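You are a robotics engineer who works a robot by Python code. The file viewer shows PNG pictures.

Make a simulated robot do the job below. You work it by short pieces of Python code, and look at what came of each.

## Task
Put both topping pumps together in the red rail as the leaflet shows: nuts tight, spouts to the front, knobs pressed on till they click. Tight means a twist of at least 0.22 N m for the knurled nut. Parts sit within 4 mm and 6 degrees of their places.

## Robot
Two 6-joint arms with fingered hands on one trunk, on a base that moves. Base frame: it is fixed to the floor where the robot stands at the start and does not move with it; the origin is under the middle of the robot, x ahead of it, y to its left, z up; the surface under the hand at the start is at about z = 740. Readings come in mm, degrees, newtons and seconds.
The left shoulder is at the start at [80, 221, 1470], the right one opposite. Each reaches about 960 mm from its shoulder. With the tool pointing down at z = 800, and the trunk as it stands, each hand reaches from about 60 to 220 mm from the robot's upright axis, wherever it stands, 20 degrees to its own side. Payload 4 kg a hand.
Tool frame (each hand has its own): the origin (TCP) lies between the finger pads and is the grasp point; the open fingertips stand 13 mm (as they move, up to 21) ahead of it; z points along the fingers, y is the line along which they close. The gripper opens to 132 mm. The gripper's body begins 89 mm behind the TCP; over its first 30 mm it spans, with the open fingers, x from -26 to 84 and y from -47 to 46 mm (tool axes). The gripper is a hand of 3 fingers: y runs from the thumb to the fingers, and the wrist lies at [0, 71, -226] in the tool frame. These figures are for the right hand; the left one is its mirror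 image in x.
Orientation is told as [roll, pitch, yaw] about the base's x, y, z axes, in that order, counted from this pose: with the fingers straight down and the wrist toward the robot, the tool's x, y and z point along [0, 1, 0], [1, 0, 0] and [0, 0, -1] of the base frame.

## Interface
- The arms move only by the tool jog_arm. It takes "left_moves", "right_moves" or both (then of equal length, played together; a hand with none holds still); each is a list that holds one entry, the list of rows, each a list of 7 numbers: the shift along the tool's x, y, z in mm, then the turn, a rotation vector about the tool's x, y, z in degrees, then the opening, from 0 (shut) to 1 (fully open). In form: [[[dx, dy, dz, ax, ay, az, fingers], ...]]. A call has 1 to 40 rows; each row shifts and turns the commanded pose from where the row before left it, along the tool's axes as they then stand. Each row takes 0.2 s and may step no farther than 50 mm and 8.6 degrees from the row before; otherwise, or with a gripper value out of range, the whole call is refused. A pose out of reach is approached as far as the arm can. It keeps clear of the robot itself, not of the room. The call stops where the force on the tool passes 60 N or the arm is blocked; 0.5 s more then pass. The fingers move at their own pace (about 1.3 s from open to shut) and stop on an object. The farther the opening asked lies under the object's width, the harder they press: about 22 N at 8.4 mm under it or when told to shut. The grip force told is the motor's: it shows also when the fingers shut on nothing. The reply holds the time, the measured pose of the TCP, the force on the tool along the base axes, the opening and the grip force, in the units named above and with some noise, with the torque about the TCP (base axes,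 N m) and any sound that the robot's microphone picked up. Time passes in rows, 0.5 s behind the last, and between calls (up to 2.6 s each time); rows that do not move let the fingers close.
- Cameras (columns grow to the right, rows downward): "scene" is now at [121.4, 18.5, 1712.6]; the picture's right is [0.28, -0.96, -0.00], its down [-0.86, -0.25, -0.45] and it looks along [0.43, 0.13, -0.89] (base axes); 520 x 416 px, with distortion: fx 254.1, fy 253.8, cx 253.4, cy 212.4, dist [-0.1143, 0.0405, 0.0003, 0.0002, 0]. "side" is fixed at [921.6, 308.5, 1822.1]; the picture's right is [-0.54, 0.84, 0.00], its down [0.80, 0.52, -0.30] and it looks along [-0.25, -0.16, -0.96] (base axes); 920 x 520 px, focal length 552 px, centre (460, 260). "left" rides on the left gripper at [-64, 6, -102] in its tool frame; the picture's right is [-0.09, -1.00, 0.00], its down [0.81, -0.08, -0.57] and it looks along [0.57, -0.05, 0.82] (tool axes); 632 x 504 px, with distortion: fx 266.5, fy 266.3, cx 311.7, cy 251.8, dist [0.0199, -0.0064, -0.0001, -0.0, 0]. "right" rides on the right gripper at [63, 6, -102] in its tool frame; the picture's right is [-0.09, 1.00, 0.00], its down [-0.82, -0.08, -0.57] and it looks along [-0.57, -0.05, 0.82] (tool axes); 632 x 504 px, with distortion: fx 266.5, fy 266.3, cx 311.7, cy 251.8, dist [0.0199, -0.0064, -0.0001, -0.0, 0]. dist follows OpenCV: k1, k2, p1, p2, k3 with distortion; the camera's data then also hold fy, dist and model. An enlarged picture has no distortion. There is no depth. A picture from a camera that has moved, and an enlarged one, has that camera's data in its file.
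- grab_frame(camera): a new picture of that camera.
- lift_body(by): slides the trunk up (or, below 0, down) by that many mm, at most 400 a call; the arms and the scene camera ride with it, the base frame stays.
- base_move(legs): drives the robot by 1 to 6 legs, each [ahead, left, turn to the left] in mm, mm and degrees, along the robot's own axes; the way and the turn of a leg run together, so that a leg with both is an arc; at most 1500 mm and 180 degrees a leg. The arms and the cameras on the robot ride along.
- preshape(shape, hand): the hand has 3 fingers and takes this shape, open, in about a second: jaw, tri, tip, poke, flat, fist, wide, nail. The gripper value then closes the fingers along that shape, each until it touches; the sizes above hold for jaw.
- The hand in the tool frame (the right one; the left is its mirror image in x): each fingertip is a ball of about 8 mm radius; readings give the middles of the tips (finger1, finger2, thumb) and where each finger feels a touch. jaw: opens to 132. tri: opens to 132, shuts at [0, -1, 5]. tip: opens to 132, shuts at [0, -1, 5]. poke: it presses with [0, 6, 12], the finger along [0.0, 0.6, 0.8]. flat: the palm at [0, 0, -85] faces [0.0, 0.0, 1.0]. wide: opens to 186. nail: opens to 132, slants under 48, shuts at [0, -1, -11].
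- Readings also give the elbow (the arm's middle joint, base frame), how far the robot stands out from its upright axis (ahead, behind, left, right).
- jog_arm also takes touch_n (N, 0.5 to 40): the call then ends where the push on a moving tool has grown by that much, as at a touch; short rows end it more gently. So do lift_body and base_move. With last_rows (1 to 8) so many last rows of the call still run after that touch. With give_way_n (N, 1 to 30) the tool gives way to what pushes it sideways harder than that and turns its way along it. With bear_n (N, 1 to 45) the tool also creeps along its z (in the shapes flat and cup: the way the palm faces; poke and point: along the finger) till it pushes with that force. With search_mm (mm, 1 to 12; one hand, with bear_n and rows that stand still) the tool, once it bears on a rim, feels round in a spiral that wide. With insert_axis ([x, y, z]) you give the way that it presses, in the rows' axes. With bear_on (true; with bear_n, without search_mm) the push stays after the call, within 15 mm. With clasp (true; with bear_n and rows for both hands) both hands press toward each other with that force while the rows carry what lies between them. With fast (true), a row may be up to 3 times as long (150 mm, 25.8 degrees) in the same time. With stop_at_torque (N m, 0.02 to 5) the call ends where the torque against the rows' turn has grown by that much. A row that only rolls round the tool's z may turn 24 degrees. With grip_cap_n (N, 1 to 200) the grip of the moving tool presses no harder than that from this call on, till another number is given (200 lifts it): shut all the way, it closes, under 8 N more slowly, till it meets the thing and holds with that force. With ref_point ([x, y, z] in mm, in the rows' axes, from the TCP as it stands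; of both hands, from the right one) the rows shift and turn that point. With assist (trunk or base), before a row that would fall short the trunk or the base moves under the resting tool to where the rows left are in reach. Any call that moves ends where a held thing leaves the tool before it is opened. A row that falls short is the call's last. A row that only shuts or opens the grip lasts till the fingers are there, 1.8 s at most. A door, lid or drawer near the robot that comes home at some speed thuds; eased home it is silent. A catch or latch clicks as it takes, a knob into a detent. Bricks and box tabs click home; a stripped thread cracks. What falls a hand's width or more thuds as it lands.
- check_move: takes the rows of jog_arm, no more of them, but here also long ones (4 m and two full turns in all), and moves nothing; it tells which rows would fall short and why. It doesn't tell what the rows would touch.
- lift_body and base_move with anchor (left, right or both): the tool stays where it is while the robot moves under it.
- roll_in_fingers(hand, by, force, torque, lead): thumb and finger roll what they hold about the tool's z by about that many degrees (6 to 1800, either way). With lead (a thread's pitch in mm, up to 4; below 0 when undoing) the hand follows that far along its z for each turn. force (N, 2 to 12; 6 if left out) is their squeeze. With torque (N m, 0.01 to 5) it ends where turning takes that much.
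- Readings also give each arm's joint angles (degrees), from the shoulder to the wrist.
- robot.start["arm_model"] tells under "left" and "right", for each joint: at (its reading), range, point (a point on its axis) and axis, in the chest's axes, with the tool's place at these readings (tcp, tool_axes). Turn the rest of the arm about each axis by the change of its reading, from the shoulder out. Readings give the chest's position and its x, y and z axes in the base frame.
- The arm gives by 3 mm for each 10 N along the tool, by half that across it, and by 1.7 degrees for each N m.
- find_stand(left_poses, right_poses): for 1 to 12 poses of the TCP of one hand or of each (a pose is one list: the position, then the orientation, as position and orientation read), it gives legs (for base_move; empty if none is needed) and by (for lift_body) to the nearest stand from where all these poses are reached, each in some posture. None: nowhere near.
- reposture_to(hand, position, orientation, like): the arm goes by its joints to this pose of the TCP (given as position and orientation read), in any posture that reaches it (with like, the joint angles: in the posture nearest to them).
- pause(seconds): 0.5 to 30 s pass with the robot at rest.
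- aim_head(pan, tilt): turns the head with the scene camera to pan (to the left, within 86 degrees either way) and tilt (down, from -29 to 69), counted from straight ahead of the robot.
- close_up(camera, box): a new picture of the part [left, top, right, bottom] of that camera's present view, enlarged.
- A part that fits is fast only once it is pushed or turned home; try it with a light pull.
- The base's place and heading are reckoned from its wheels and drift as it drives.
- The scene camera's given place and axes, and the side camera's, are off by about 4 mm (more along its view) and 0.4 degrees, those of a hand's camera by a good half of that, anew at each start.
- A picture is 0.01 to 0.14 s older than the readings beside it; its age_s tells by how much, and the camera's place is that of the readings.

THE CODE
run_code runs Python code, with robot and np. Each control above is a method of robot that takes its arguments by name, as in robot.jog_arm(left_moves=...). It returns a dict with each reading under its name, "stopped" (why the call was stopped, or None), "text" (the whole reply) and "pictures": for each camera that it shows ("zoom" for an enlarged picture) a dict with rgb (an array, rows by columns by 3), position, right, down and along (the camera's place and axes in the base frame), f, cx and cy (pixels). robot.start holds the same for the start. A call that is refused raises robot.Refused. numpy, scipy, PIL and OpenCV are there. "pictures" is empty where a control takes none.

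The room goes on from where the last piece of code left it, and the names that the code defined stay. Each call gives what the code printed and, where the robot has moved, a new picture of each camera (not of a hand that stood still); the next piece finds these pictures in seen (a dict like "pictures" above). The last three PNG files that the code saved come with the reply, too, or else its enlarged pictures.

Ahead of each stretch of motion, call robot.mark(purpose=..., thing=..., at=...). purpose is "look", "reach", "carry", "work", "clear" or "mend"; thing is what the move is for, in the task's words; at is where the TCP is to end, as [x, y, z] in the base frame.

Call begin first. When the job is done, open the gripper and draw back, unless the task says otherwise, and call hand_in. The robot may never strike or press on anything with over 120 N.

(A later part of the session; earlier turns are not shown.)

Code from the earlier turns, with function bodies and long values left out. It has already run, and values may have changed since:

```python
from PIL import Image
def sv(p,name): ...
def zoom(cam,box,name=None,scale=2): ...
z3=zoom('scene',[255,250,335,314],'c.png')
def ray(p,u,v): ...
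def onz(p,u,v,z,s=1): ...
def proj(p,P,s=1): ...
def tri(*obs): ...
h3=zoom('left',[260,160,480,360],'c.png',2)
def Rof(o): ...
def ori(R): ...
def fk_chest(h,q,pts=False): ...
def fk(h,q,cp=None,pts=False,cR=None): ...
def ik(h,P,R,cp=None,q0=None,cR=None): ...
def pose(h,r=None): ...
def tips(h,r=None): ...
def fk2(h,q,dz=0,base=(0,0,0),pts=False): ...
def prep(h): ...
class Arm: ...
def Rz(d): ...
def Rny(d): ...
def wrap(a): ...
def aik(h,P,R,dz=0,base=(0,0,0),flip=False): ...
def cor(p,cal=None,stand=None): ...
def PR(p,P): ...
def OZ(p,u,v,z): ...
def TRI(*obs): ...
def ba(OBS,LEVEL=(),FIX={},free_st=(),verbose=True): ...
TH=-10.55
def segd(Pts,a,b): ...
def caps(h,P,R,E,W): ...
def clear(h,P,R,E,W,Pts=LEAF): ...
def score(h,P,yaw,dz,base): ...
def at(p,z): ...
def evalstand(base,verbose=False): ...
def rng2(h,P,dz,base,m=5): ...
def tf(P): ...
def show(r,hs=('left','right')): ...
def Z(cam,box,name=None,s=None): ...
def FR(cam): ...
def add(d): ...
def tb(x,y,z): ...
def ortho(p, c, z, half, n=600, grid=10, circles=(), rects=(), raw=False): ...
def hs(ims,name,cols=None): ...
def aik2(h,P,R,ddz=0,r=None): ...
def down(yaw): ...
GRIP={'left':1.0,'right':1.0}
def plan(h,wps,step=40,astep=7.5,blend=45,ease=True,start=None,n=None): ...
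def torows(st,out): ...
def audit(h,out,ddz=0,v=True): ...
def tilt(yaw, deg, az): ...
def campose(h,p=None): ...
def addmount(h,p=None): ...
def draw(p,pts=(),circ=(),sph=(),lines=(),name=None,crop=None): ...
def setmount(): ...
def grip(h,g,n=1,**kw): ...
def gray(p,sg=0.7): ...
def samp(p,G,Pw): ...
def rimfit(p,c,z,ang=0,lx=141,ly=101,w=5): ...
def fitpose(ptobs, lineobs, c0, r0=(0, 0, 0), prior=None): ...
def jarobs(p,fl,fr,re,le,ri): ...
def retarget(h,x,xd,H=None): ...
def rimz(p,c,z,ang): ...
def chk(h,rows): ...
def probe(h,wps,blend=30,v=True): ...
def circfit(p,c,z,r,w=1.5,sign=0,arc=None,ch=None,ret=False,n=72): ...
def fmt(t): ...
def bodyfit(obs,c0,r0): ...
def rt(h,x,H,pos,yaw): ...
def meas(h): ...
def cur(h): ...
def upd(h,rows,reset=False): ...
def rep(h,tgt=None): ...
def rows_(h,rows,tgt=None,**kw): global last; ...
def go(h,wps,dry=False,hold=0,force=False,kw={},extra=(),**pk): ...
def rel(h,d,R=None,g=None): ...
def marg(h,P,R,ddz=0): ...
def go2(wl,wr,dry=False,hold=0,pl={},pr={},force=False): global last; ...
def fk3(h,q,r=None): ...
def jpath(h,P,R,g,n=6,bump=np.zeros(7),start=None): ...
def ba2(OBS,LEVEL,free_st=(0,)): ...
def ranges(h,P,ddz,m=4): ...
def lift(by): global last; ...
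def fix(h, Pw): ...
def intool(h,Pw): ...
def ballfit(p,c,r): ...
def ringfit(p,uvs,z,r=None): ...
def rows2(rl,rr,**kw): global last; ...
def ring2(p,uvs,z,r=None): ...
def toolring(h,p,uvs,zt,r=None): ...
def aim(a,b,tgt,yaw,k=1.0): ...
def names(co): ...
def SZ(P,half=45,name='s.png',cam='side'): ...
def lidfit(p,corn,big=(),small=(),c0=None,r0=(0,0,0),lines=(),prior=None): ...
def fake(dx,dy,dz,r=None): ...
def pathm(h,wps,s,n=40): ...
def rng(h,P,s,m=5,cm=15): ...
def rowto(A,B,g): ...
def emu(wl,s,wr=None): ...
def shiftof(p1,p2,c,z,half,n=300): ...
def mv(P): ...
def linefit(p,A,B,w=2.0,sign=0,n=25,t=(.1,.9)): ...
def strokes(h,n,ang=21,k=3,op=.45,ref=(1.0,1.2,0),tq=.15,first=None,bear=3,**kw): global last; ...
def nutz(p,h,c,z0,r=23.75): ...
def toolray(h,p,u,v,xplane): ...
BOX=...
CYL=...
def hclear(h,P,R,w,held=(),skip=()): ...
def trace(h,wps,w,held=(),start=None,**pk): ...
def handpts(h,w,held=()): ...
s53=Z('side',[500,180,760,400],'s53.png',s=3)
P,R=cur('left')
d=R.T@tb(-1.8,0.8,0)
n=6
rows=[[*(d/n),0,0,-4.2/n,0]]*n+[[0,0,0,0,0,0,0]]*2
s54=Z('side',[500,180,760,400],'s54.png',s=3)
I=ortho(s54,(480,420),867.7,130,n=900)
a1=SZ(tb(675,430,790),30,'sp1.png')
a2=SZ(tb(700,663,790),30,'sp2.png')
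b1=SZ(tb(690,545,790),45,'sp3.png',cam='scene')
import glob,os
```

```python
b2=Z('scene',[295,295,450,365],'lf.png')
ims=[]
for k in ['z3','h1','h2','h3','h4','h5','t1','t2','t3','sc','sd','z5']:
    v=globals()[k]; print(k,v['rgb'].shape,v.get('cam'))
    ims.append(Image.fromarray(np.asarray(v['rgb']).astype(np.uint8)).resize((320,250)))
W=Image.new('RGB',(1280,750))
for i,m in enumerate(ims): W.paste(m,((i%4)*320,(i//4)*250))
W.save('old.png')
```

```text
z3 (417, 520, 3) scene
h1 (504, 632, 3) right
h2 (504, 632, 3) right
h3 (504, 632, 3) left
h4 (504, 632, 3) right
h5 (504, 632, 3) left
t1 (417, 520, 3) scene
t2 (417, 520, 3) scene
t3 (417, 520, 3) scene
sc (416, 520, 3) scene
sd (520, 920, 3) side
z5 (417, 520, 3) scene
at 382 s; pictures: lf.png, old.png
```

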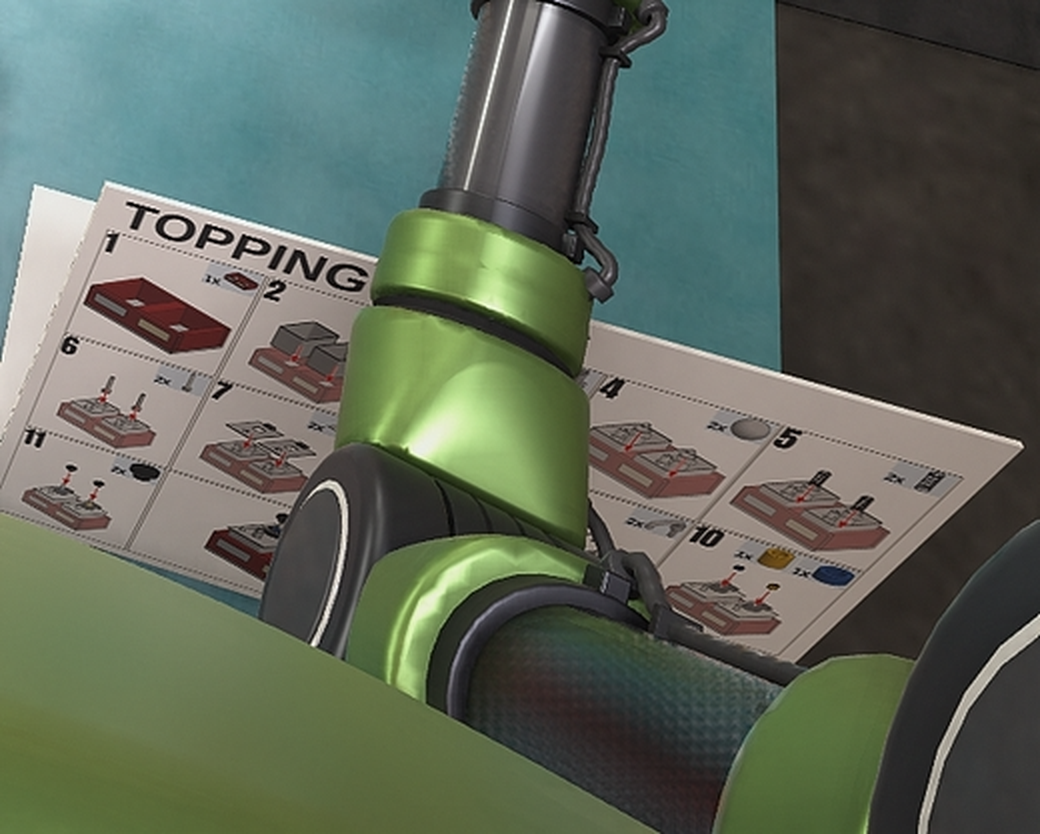

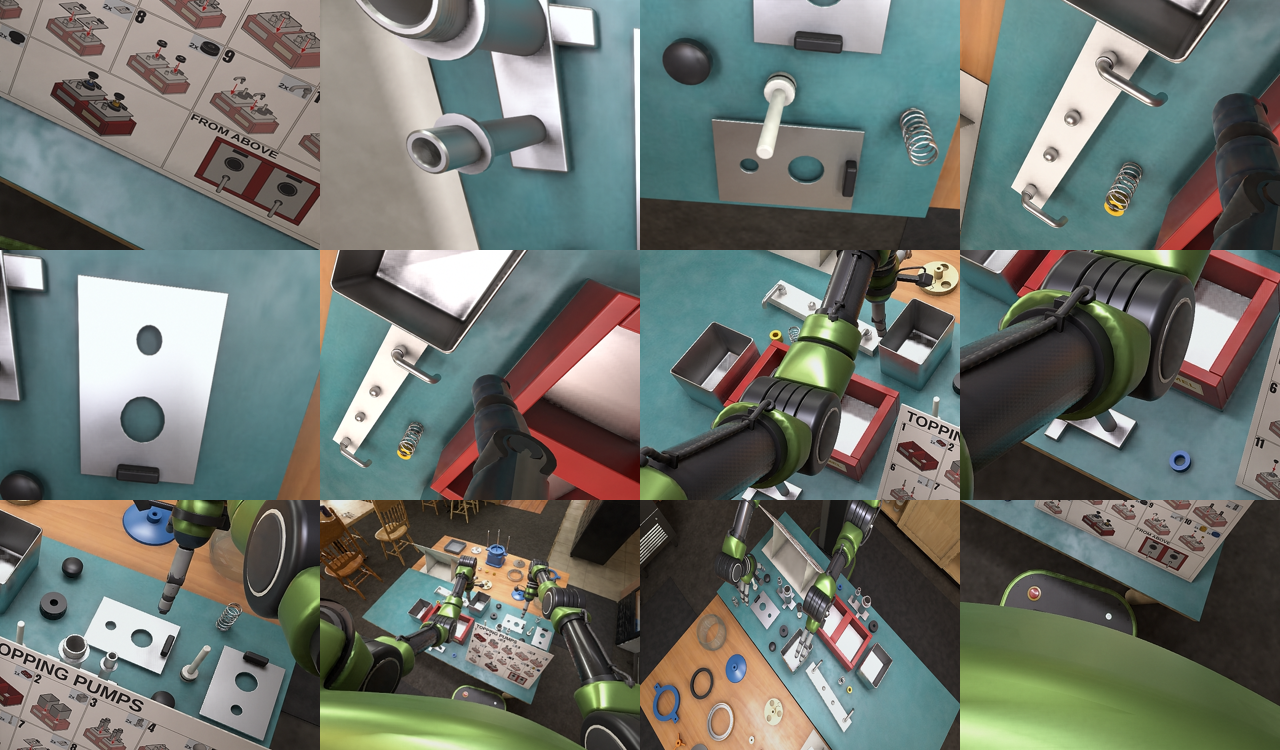

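```python
Image.fromarray(np.asarray(z3['rgb']).astype(np.uint8)).resize((1300,1042),Image.LANCZOS).save('old1.png')
Image.fromarray(np.asarray(h3['rgb']).astype(np.uint8)).resize((1264,1008),Image.LANCZOS).save('old2.png')
names=[k for k,v in globals().items() if isinstance(v,dict) and 'rgb' in v and v.get('cam') in('left','right')]
for k in names:
    v=globals()[k]
    try:
        for nm,Pp in(('R',tb(680,430,790)),('L',tb(705,662,790))):
            c=cor(v); d=Pp-np.array(c['position'])
            if d@np.array(c['along'])>0:
                uv=proj(c,np.array([Pp]))[0]
                if 0<uv[0]<v['rgb'].shape[1] and 0<uv[1]<v['rgb'].shape[0]: print(k,nm,uv.round(),np.linalg.norm(d).round(),tf(d).round(),round(v['f']))
    except Exception as e: pass
```

```text
h3 R [301. 161.] 325.0 [  39.  158. -281.] 674
h3 L [145. 414.] 485.0 [  64.  390. -281.] 674
h5 R [164. 232.] 325.0 [  39.  158. -281.] 466
h5 L [ 56. 408.] 485.0 [  64.  390. -281.] 466
p R [101. 213.] 135.0 [ 41. -87. -94.] 266
o L [ 98. 238.] 498.0 [ 335. -164. -331.] 266
v11 R [ 22. 471.] 393.0 [ 279. -213. -175.] 357
v11 L [301. 499.] 352.0 [ 304.   19. -175.] 357
v12 R [220. 403.] 377.0 [ 271.  -63. -254.] 357
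v12 L [437. 434.] 425.0 [ 296.  169. -254.] 357
v16 R [348. 433.] 396.0 [ 230. -104. -305.] 399
v16 L [619. 345.] 418.0 [ 255.  128. -305.] 399
v17 R [345. 447.] 396.0 [ 231. -103. -305.] 399
v17 L [612. 357.] 419.0 [ 256.  129. -305.] 399
v19 R [ 85. 267.] 236.0 [  68.  -75. -214.] 447
v19 L [536. 357.] 281.0 [  93.  157. -214.] 447
lf1 L [ 98. 239.] 497.0 [ 335. -164. -329.] 266
rt1 R [195. 452.] 473.0 [ -35.  450. -140.] 266
rt1 L [156. 498.] 696.0 [ -10.  682. -140.] 266
lf2 L [ 98. 238.] 498.0 [ 335. -164. -331.] 266
rt2 R [195. 452.] 472.0 [ -35.  449. -141.] 266
rt2 L [154. 498.] 696.0 [ -10.  681. -141.] 266
at 382 s; pictures: old1.png, old2.png
```

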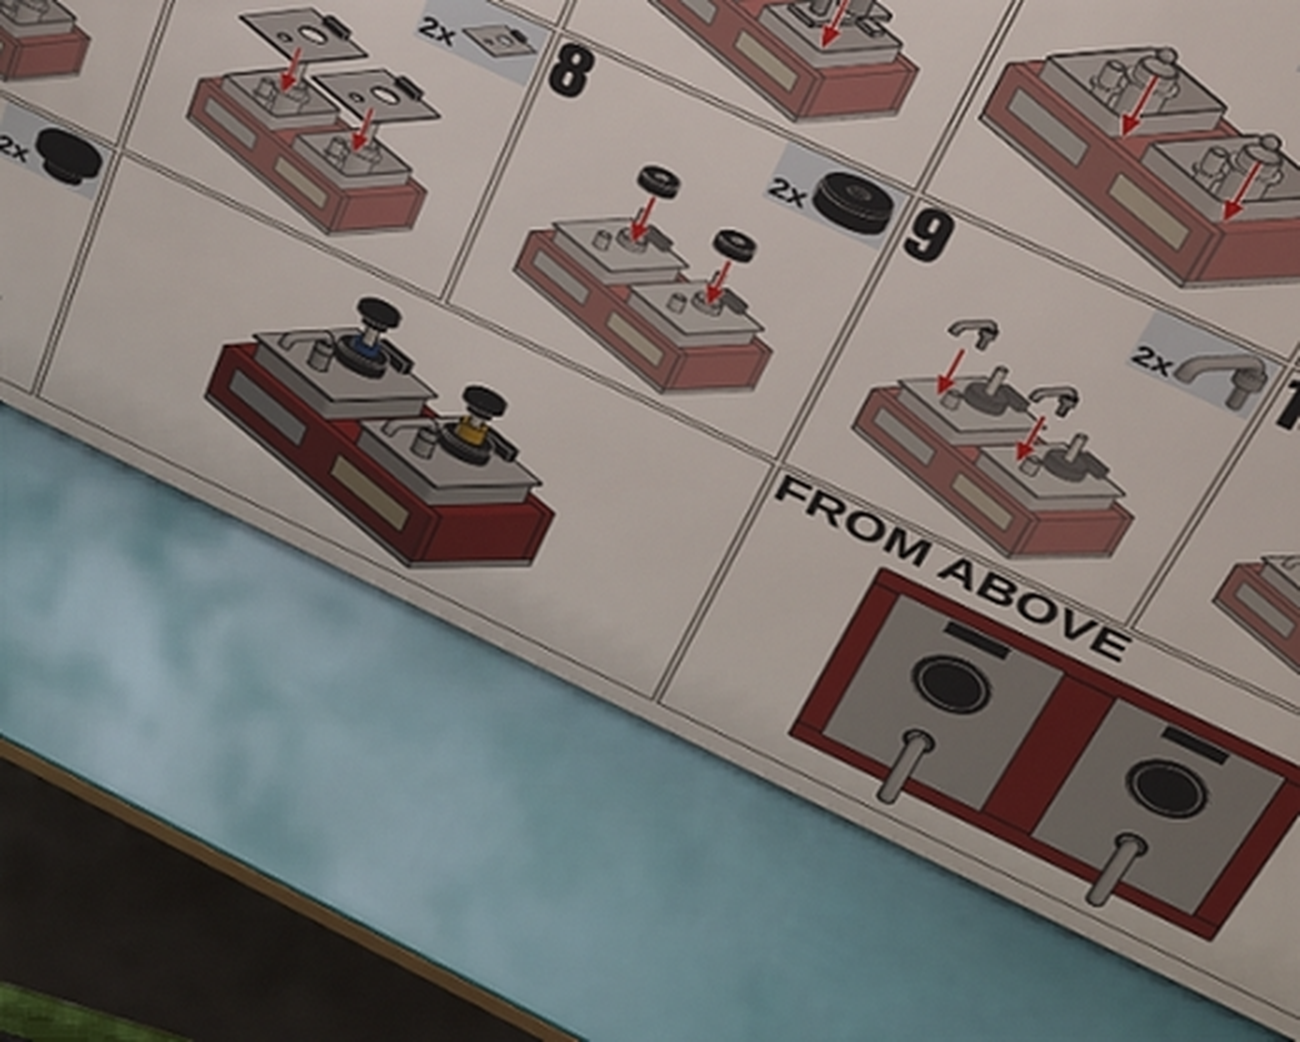

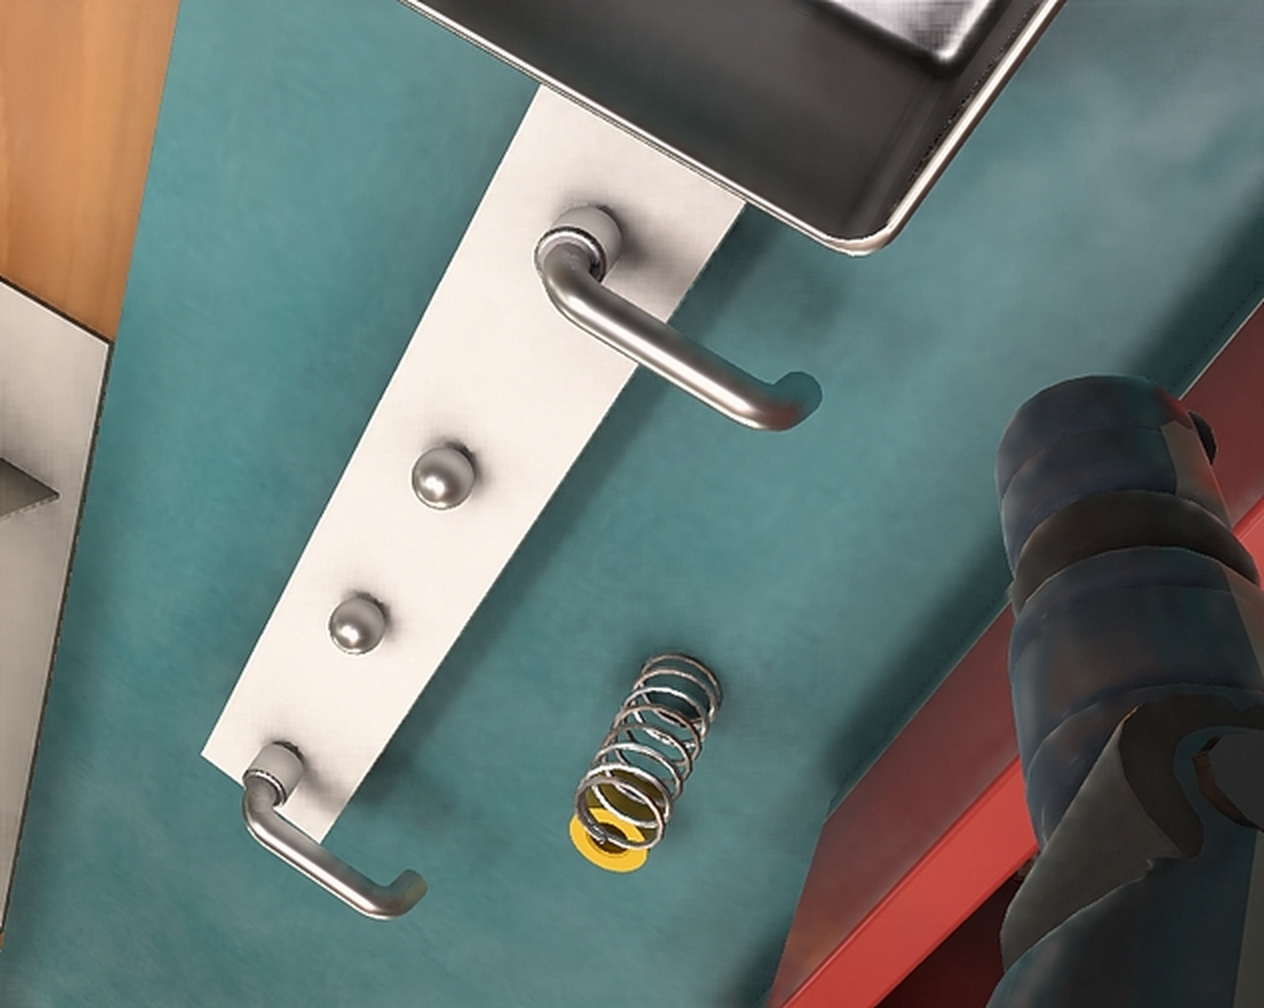

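```python
for p_,c in ((a1,(680,430)),(a2,(705,662))):
    pass
I1=ortho(a1,(672,430),795,45,n=650,grid=5); I2=ortho(a2,(698,663),795,45,n=650,grid=5)
W=Image.new('RGB',(1300,650)); W.paste(I1,(0,0)); W.paste(I2,(650,0)); W.save('o55.png')
print('collar R',tf(TRI((a1,570,475),(b1,782,482))[0]),'L',tf(TRI((a2,572,516),(b1,322,310))[0]))
print(h3['s'],h3['stand'])
```

```text
collar R [695.3 423.3 783.9] L [721.7 661.3 782.9]
2 0
at 382 s; pictures: o55.png
```

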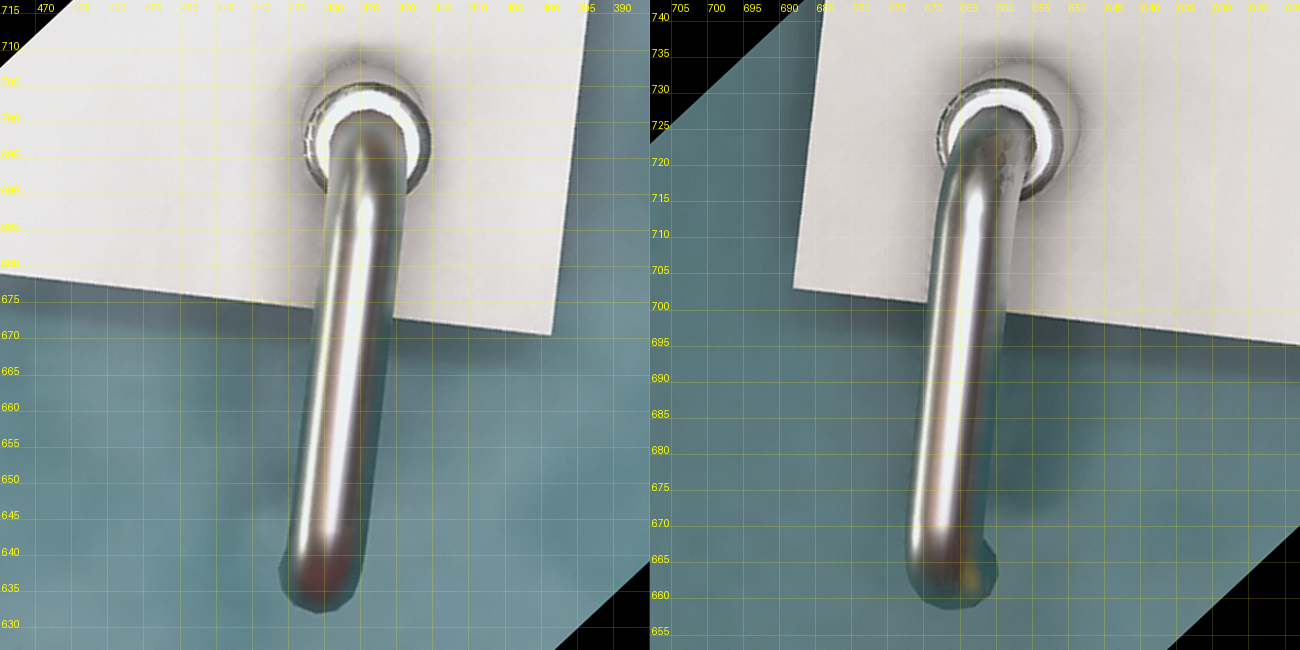

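```python
def spath(par):
    zb,z0,Lh,sl,rb=par   # collar top height over its base, pipe height at the axis, reach, slope deg
    pts=[(0,zb),(0,z0-rb*.9),(rb*.3,z0-rb*.3),(rb,z0-rb*np.tan(np.radians(sl))),(Lh-8,z0-(Lh-8)*np.tan(np.radians(sl))),(Lh-2,z0-Lh*np.tan(np.radians(sl))-3),(Lh,z0-Lh*np.tan(np.radians(sl))-12)]
    return np.array(pts)
def sil(p,A,B,r):
    o=np.array(cor(p)['position']); d=(B-A)/np.linalg.norm(B-A); n=np.cross(d,(A+B)/2-o); n/=np.linalg.norm(n)
    return [np.array([A+s*r*n,B+s*r*n]) for s in(1,-1)]
def spdraw(p,B,Rm,par,name=None,crop=None,stem=20):
    # B: base of the collar (base frame); Rm columns: pipe direction, side, up
    q=spath(par); W=[B+Rm@[a,0,b] for a,b in q]; L=[]
    for i in range(len(W)-1): L+=sil(p,W[i],W[i+1],5.5)
    return draw(p,circ=[(B,9,Rm),(B+Rm[:,2]*par[0],9,Rm),(B-Rm[:,2]*stem,5.5,Rm)],lines=L,name=name,crop=crop)
def spR(yaw): return Rz(TH+180+yaw)
# pipe centre line from h3 (scale 2) and side
from scipy.optimize import least_squares
def raydist(p,u,v,A,d):
    o,r=ray(cor(p),u/p['s'],v/p['s']); n=np.cross(r,d); n/=np.linalg.norm(n); return abs((A-o)@n)
def fitsp(c,obs):
    def f(x):
        A=tb(c[0],c[1]+x[3],x[0]); d=spR(x[2])@[np.cos(np.radians(x[1])),0,-np.sin(np.radians(x[1]))]
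        return [raydist(p,u,v,A,d)-x[4] for p,u,v in obs]
    r=least_squares(f,[797,4,-6.4,0,5.5]); print(r.x,r.fun.round(2)); return r.x
I=Image.fromarray(np.asarray(h3['rgb']).astype(np.uint8)).crop((250,90,430,230)).resize((1260,980),Image.LANCZOS); I.save('old2.png')
W=spdraw(h3,tb(695.3,423.3,765),spR(-6.4),(17,34,60,4,9),crop=(500,180,860,460)); W.resize((1080,840),Image.LANCZOS).save('d1.png')
W=spdraw(h3,tb(721.7,661.3,765),spR(-6.4),(17,34,60,4,9),crop=(200,700,480,940)); W.resize((980,840),Image.LANCZOS).save('d2.png')
```

```text
at 382 s; pictures: old2.png, d1.png, d2.png
```

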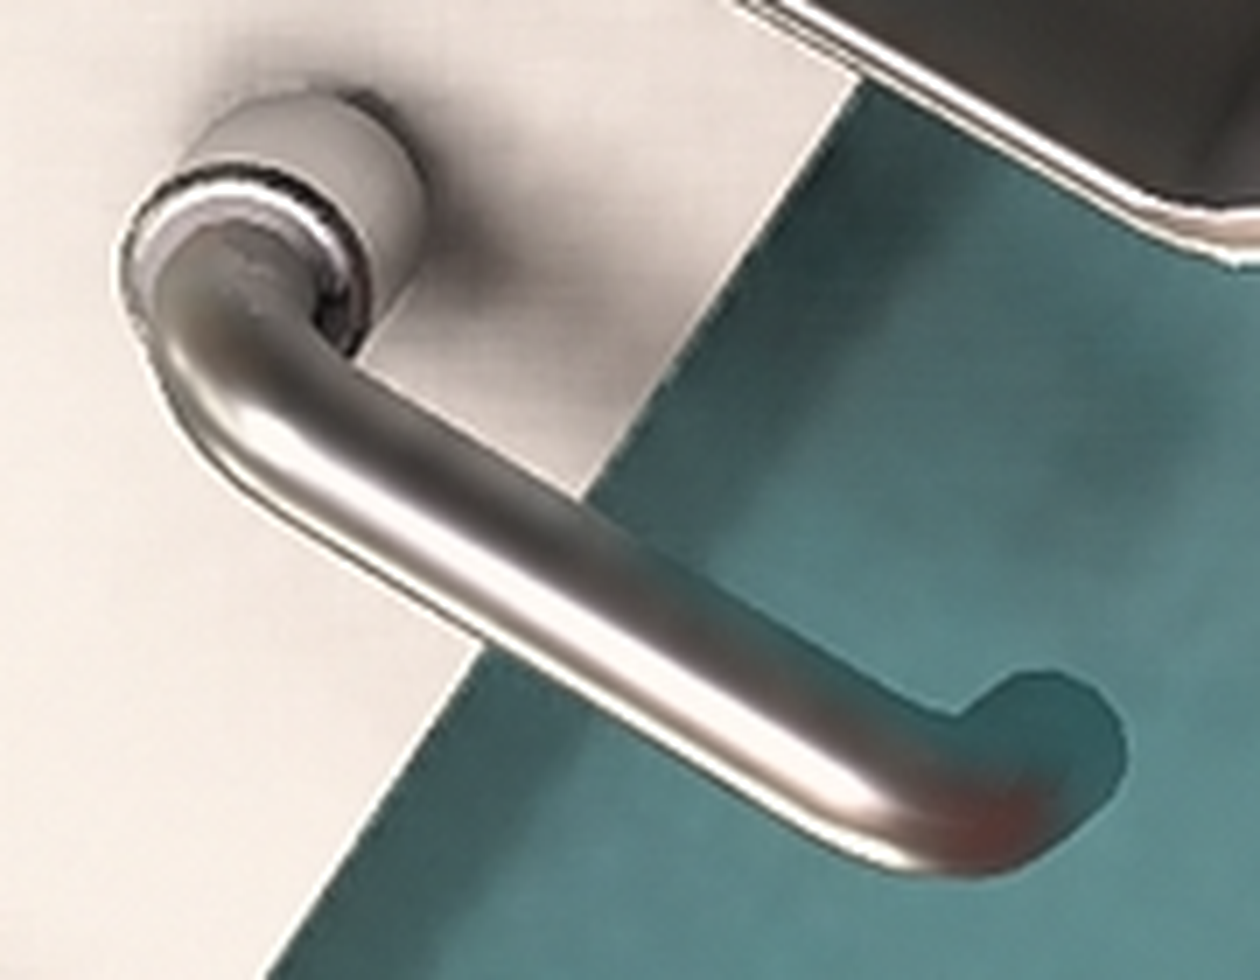

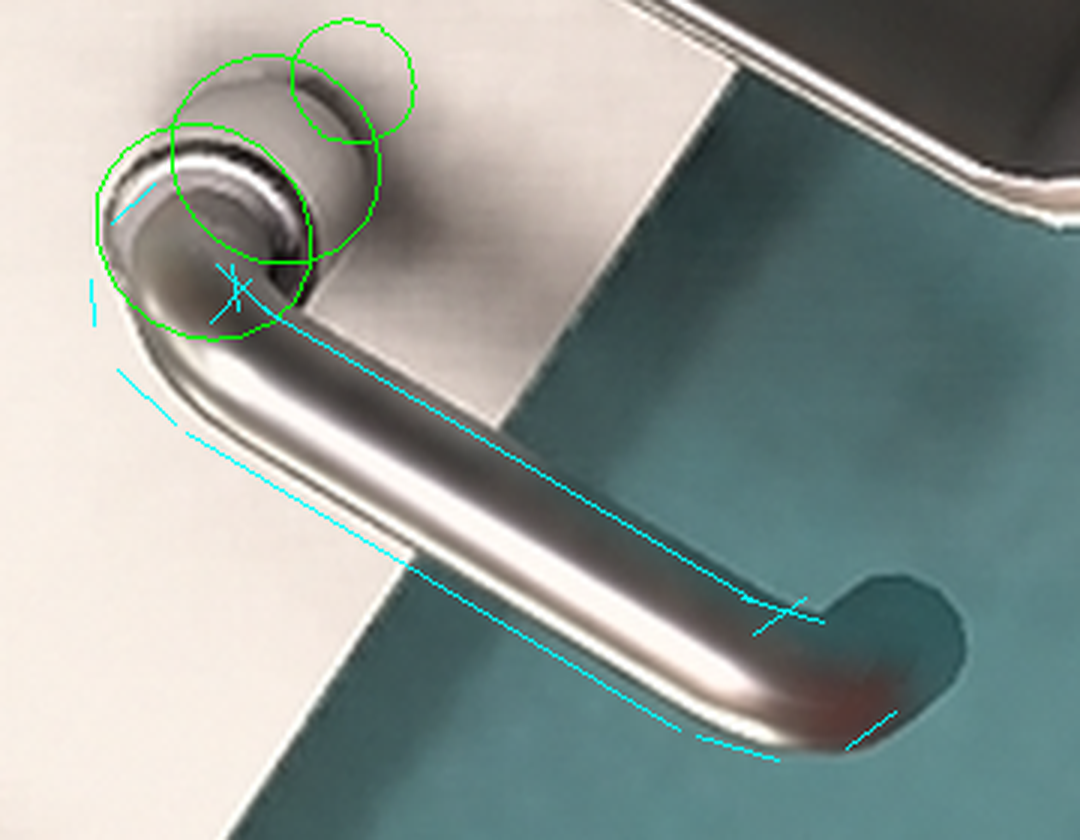

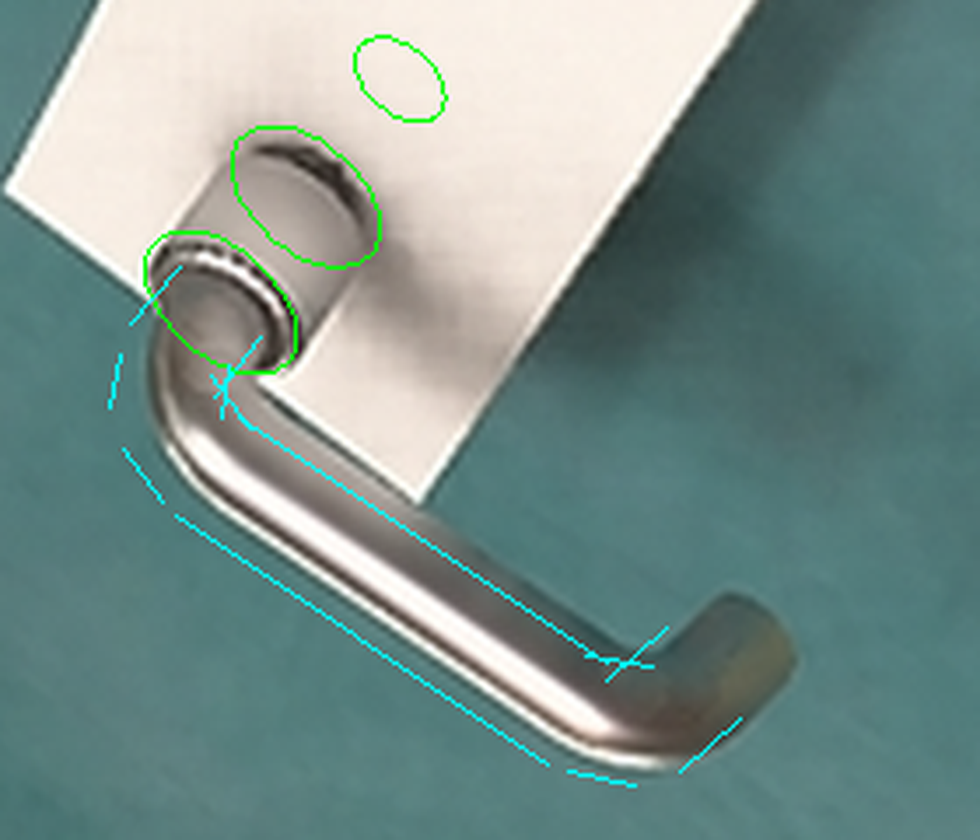

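```python
rows_('left',[[0,0,0,0,0,-0.8,0]]*2+[[0,0,0,0,0,0,0]],ref_point=[0,1.2,0],stop_at_torque=0.15)
s55=Z('side',[500,180,760,400],'s55.png',s=3)
I=ortho(s55,(480,420),867.7,130,n=900); I.save('o55.png')
SPL=np.array([721.7,661.3]); SPR=np.array([695.3,423.3]); dS=np.array([-np.cos(np.radians(6.4)),np.sin(np.radians(6.4))])
gL=SPL+27*dS; gR=SPR+27*dS; print(gL,gR)
```

```text
t 383.2 stopped None
  left [576.3, 395.0, 887.1] [0.0, -0.2, 93.8] F [2.7, 0.2, 0.0] T [0.0, -0.01, -0.16] w 42.7 gf 16.3
  > left_touch: [[-8.5, 23.7, 5.3], [8.9, 23.6, 4.3], [0.3, -23.0, 3.2]]
  > left joints allow a turn about the tool's z of: [70.0, -50.0]
  est [494.  493.7 887.2] [-0.  -0.  94.5]  cam-est [0.1 0.5 0.5] tips [[-12.0, 28.3, 5.0], [12.3, 29.0, 5.0], [-0.2, -29.2, 2.8]]
[694.9 664.3] [668.5 426.3]
at 383 s; pictures: scene, side, o55.png
```

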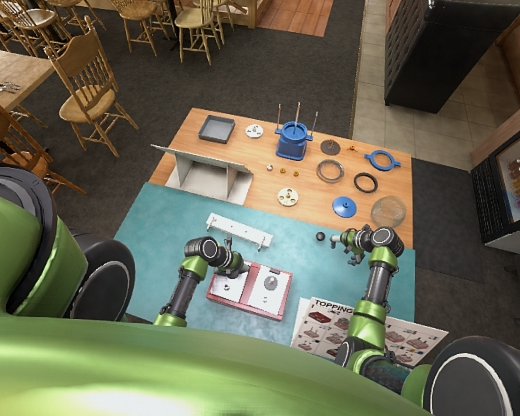

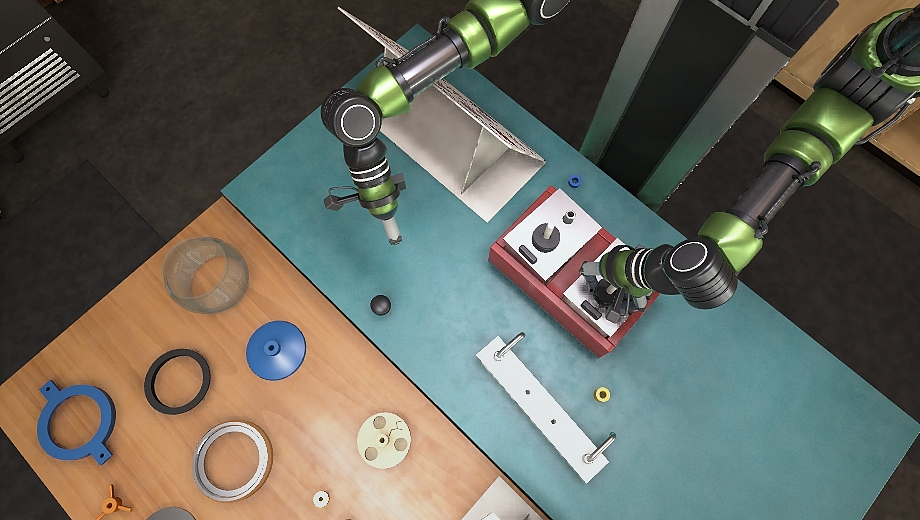

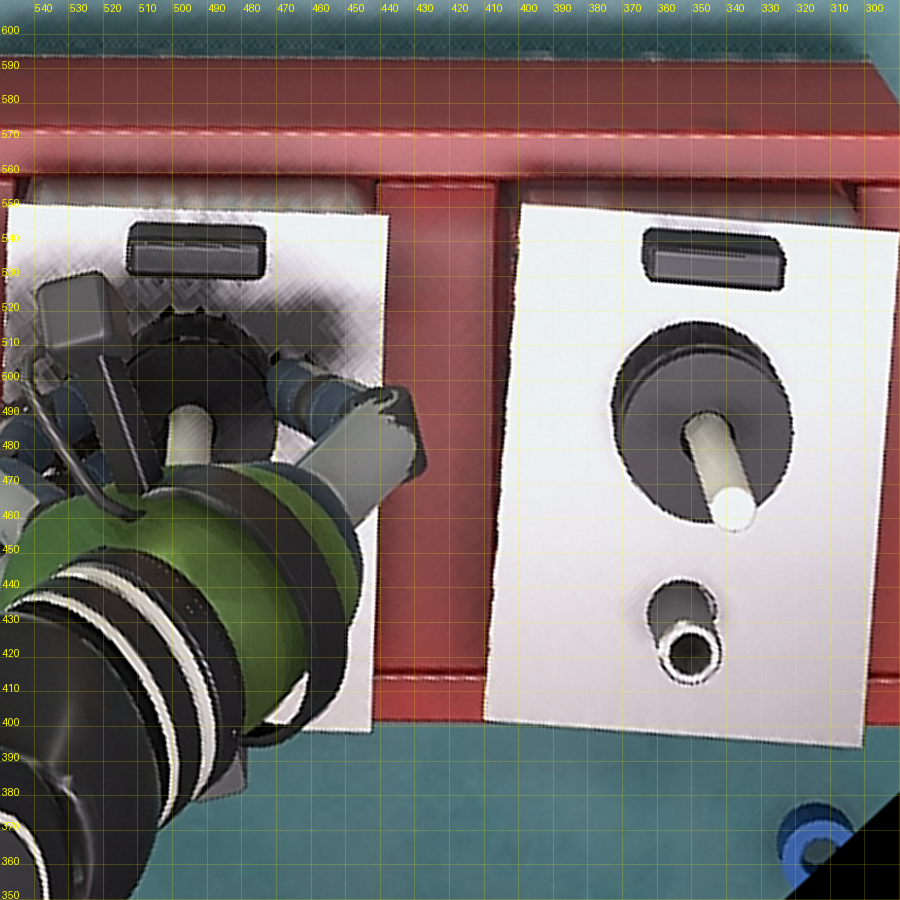

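```python
P,R=cur('left')
for nm,h,Pp in (('spL','left',(*gL,798)),('spL hi','left',(*gL,905)),('spR','right',(*gR,798)),('spR hi','right',(*gR,905))):
    print(nm,rng(h,Pp,(0,0,0)),rng(h,Pp,(0,0,-55)),rng(h,Pp,(0,0,-70)))
wl=[(P+tb(2,0,45),R,0.47),(tb(570,520,945),down(TH+97),0.4),(tb(*gL,905),down(TH+83.6),0.3)]
wr=[(tb(*gR,905),down(TH-96.4),0.3)]
g0=GRIP['left']; GRIP['left']=0.47
CYL[3]=(494,494,25,894)
trace('left',wl,62)
go2(wl,wr,dry=True); GRIP['left']=g0
```

```text
spL [[-190,-175],[-155,-50],[75,185]] [[-190,-175],[-155,-5],[35,185]] [[-190,-175],[-155,-25],[55,185]]
spL hi [[-190,-175],[-155,-45],[75,185]] [[-190,-180],[-155,-60],[90,180]] [[-190,-180],[-155,-65],[95,180]]
spR [[-190,-150],[-135,-85],[160,195]] [[-190,-150],[-130,-35],[115,195]] [[-190,-150],[-130,-25],[100,195]]
spR hi [[-190,-150],[-130,10],[65,195]] [[-190,-155],[-130,-30],[105,195]] [[-190,-155],[-130,-30],[110,195]]
[495. 494. 907.] 105 [  1. -28. 112.  40. -77.  97.] (7, 'cyl3')
[514. 500. 933.] 103 [  3. -25. 115.  39. -83.  98.] (27, 'cyl4')
[546. 512. 940.] 100 [  6. -19. 112.  40. -90.  95.] (40, 'box4')
[576. 531. 940.] 96 [  9. -14. 108.  40. -95.  91.] (51, 'box4')
[601. 556. 935.] 94 [ 12.  -9. 103.  40. -98.  86.] (63, 'box4')
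[624. 583. 928.] 91 [  16.   -4.   97.   39. -101.   81.] (83, 'box4')
[647. 609. 920.] 89 [  18.    1.   90.   38. -103.   75.] (100, 'box2')
[670. 635. 913.] 86 [  21.    6.   82.   37. -104.   70.] (94, 'cyl11')
[687. 655. 908.] 84 [  22.   11.   76.   36. -105.   66.] (91, 'cyl11')
[695. 664. 905.] 84 [  23.   13.   73.   35. -105.   64.] (90, 'cyl11')
left 10 rows; joint margin 10.4 at 8; leaflet clearance 225 at 0; max dq 8; q end [  23.   13.    0.   73.   35. -105.   64.]
right 10 rows; joint margin 34.6 at 9; leaflet clearance 103 at 0; max dq 5; q end [-32.  12.   0.  74.  34. -63. 119.]
at 383 s; pictures: scene, side
```

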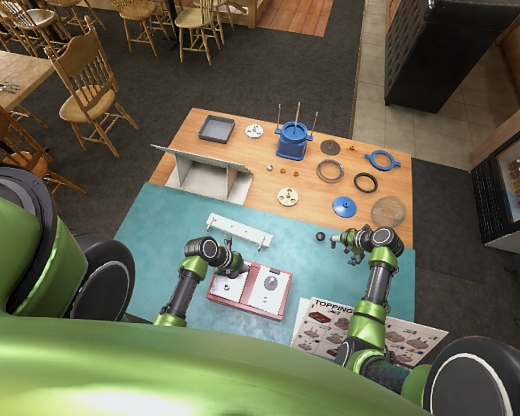

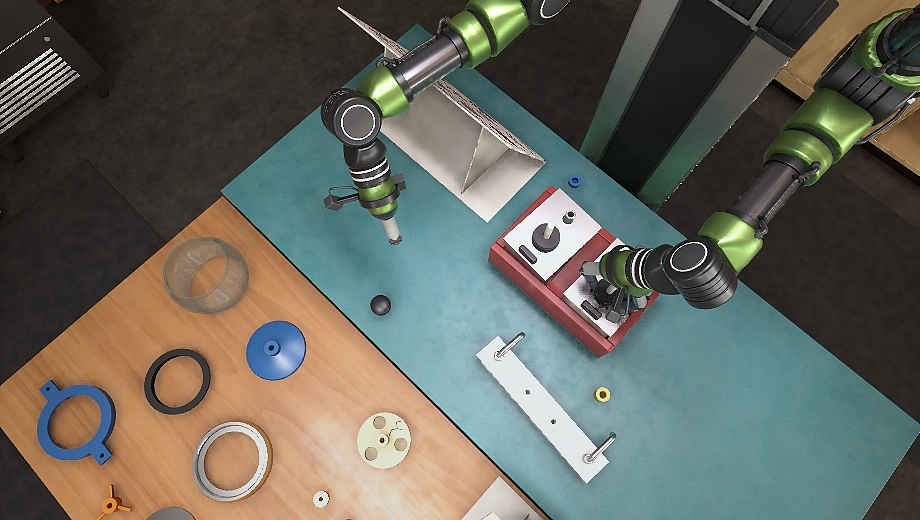

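```python
robot.mark(purpose='clear',thing='second knurled nut',at=[float(v) for v in cur('left')[0]])
grip('left',0.47)
P,R=cur('left')
wl=[(P+tb(2,0,48),R,0.47),(tb(580,530,940),down(TH+97),0.4),(tb(*(gL+[-8,-10]),865),down(TH+84),0.3),(tb(*gL,828),down(TH+83.6),0.27)]
wr=[(tb(*(gR+[0,-25]),870),down(TH-97),0.3),(tb(*gR,828),down(TH-96.4),0.29)]
if go2(wl,wr,dry=True):
    robot.mark(purpose='reach',thing='both spouts',at=[float(v) for v in tb(*gL,828)])
    go2(wl,wr)
    w51=Z('left',[200,120,470,335],'w51.png'); w52=Z('right',[160,120,430,335],'w52.png')
```

```text
t 384.6 stopped None
  left [576.0, 394.5, 886.9] [0.0, -0.1, 93.9] F [-0.1, 0.0, -0.1] T [0.02, 0.01, 0.0] w 62.1 gf 0.0
  > left joints allow a turn about the tool's z of: [70.0, -50.0]
  est [493.9 493.6 887. ] [-0.  -0.  94.3]  cam-est [-0.2 -0.  -0.6] tips [[-11.3, 39.0, 5.1], [11.8, 38.8, 5.0], [0.7, -39.9, 3.6]]
left 11 rows; joint margin 14.3 at 10; leaflet clearance 225 at 0; max dq 11; q end [ 23.  18.   0.  52.  34. -91.  55.]
right 11 rows; joint margin 16.0 at 10; leaflet clearance 99 at 4; max dq 8; q end [-32.  16.   0.  54.  41. -51. 107.]
left 11 rows; joint margin 14.3 at 10; leaflet clearance 225 at 0; max dq 11; q end [ 23.  18.   0.  52.  34. -91.  55.]
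right 11 rows; joint margin 16.0 at 10; leaflet clearance 99 at 4; max dq 8; q end [-32.  16.   0.  54.  41. -51. 107.]
t 387.4 stopped None
  left [805.5, 522.8, 827.1] [-0.2, 0.3, 73.1] F [-0.5, -0.3, -0.1] T [-0.03, 0.0, -0.01] w 35.6 gf 0.1
  > left joints allow a turn about the tool's z of: [240.0, -100.0]
  > right joints allow a turn about the tool's z of: [40.0, -60.0]
  est [695.4 662.7 827.2] [-0.1  0.2 73.1] err [ 0.5 -1.6 -0.8] cam-est [-0.3 -0.1 -0.6] tips [[-11.8, 24.5, 4.3], [12.2, 24.9, 5.1], [0.3, -27.1, 3.7]]
t 387.4 stopped None
  right [733.9, 299.9, 829.0] [0.1, -0.4, -106.9] F [0.2, -1.3, 0.1] T [0.0, 0.03, 0.02] w 38.2 gf 0.1
  > left joints allow a turn about the tool's z of: [240.0, -100.0]
  > right joints allow a turn about the tool's z of: [40.0, -60.0]
  est [666.8 428.4 829. ] [  -0.    -0.2 -106.9] err [-1.7  2.1  1. ] cam-est [-1.2  1.   0.9] tips [[11.9, 27.0, 4.8], [-12.2, 26.8, 4.5], [0.4, -28.4, 4.1]]
at 387 s; pictures: scene, right, left, side, w51.png, w52.png
```

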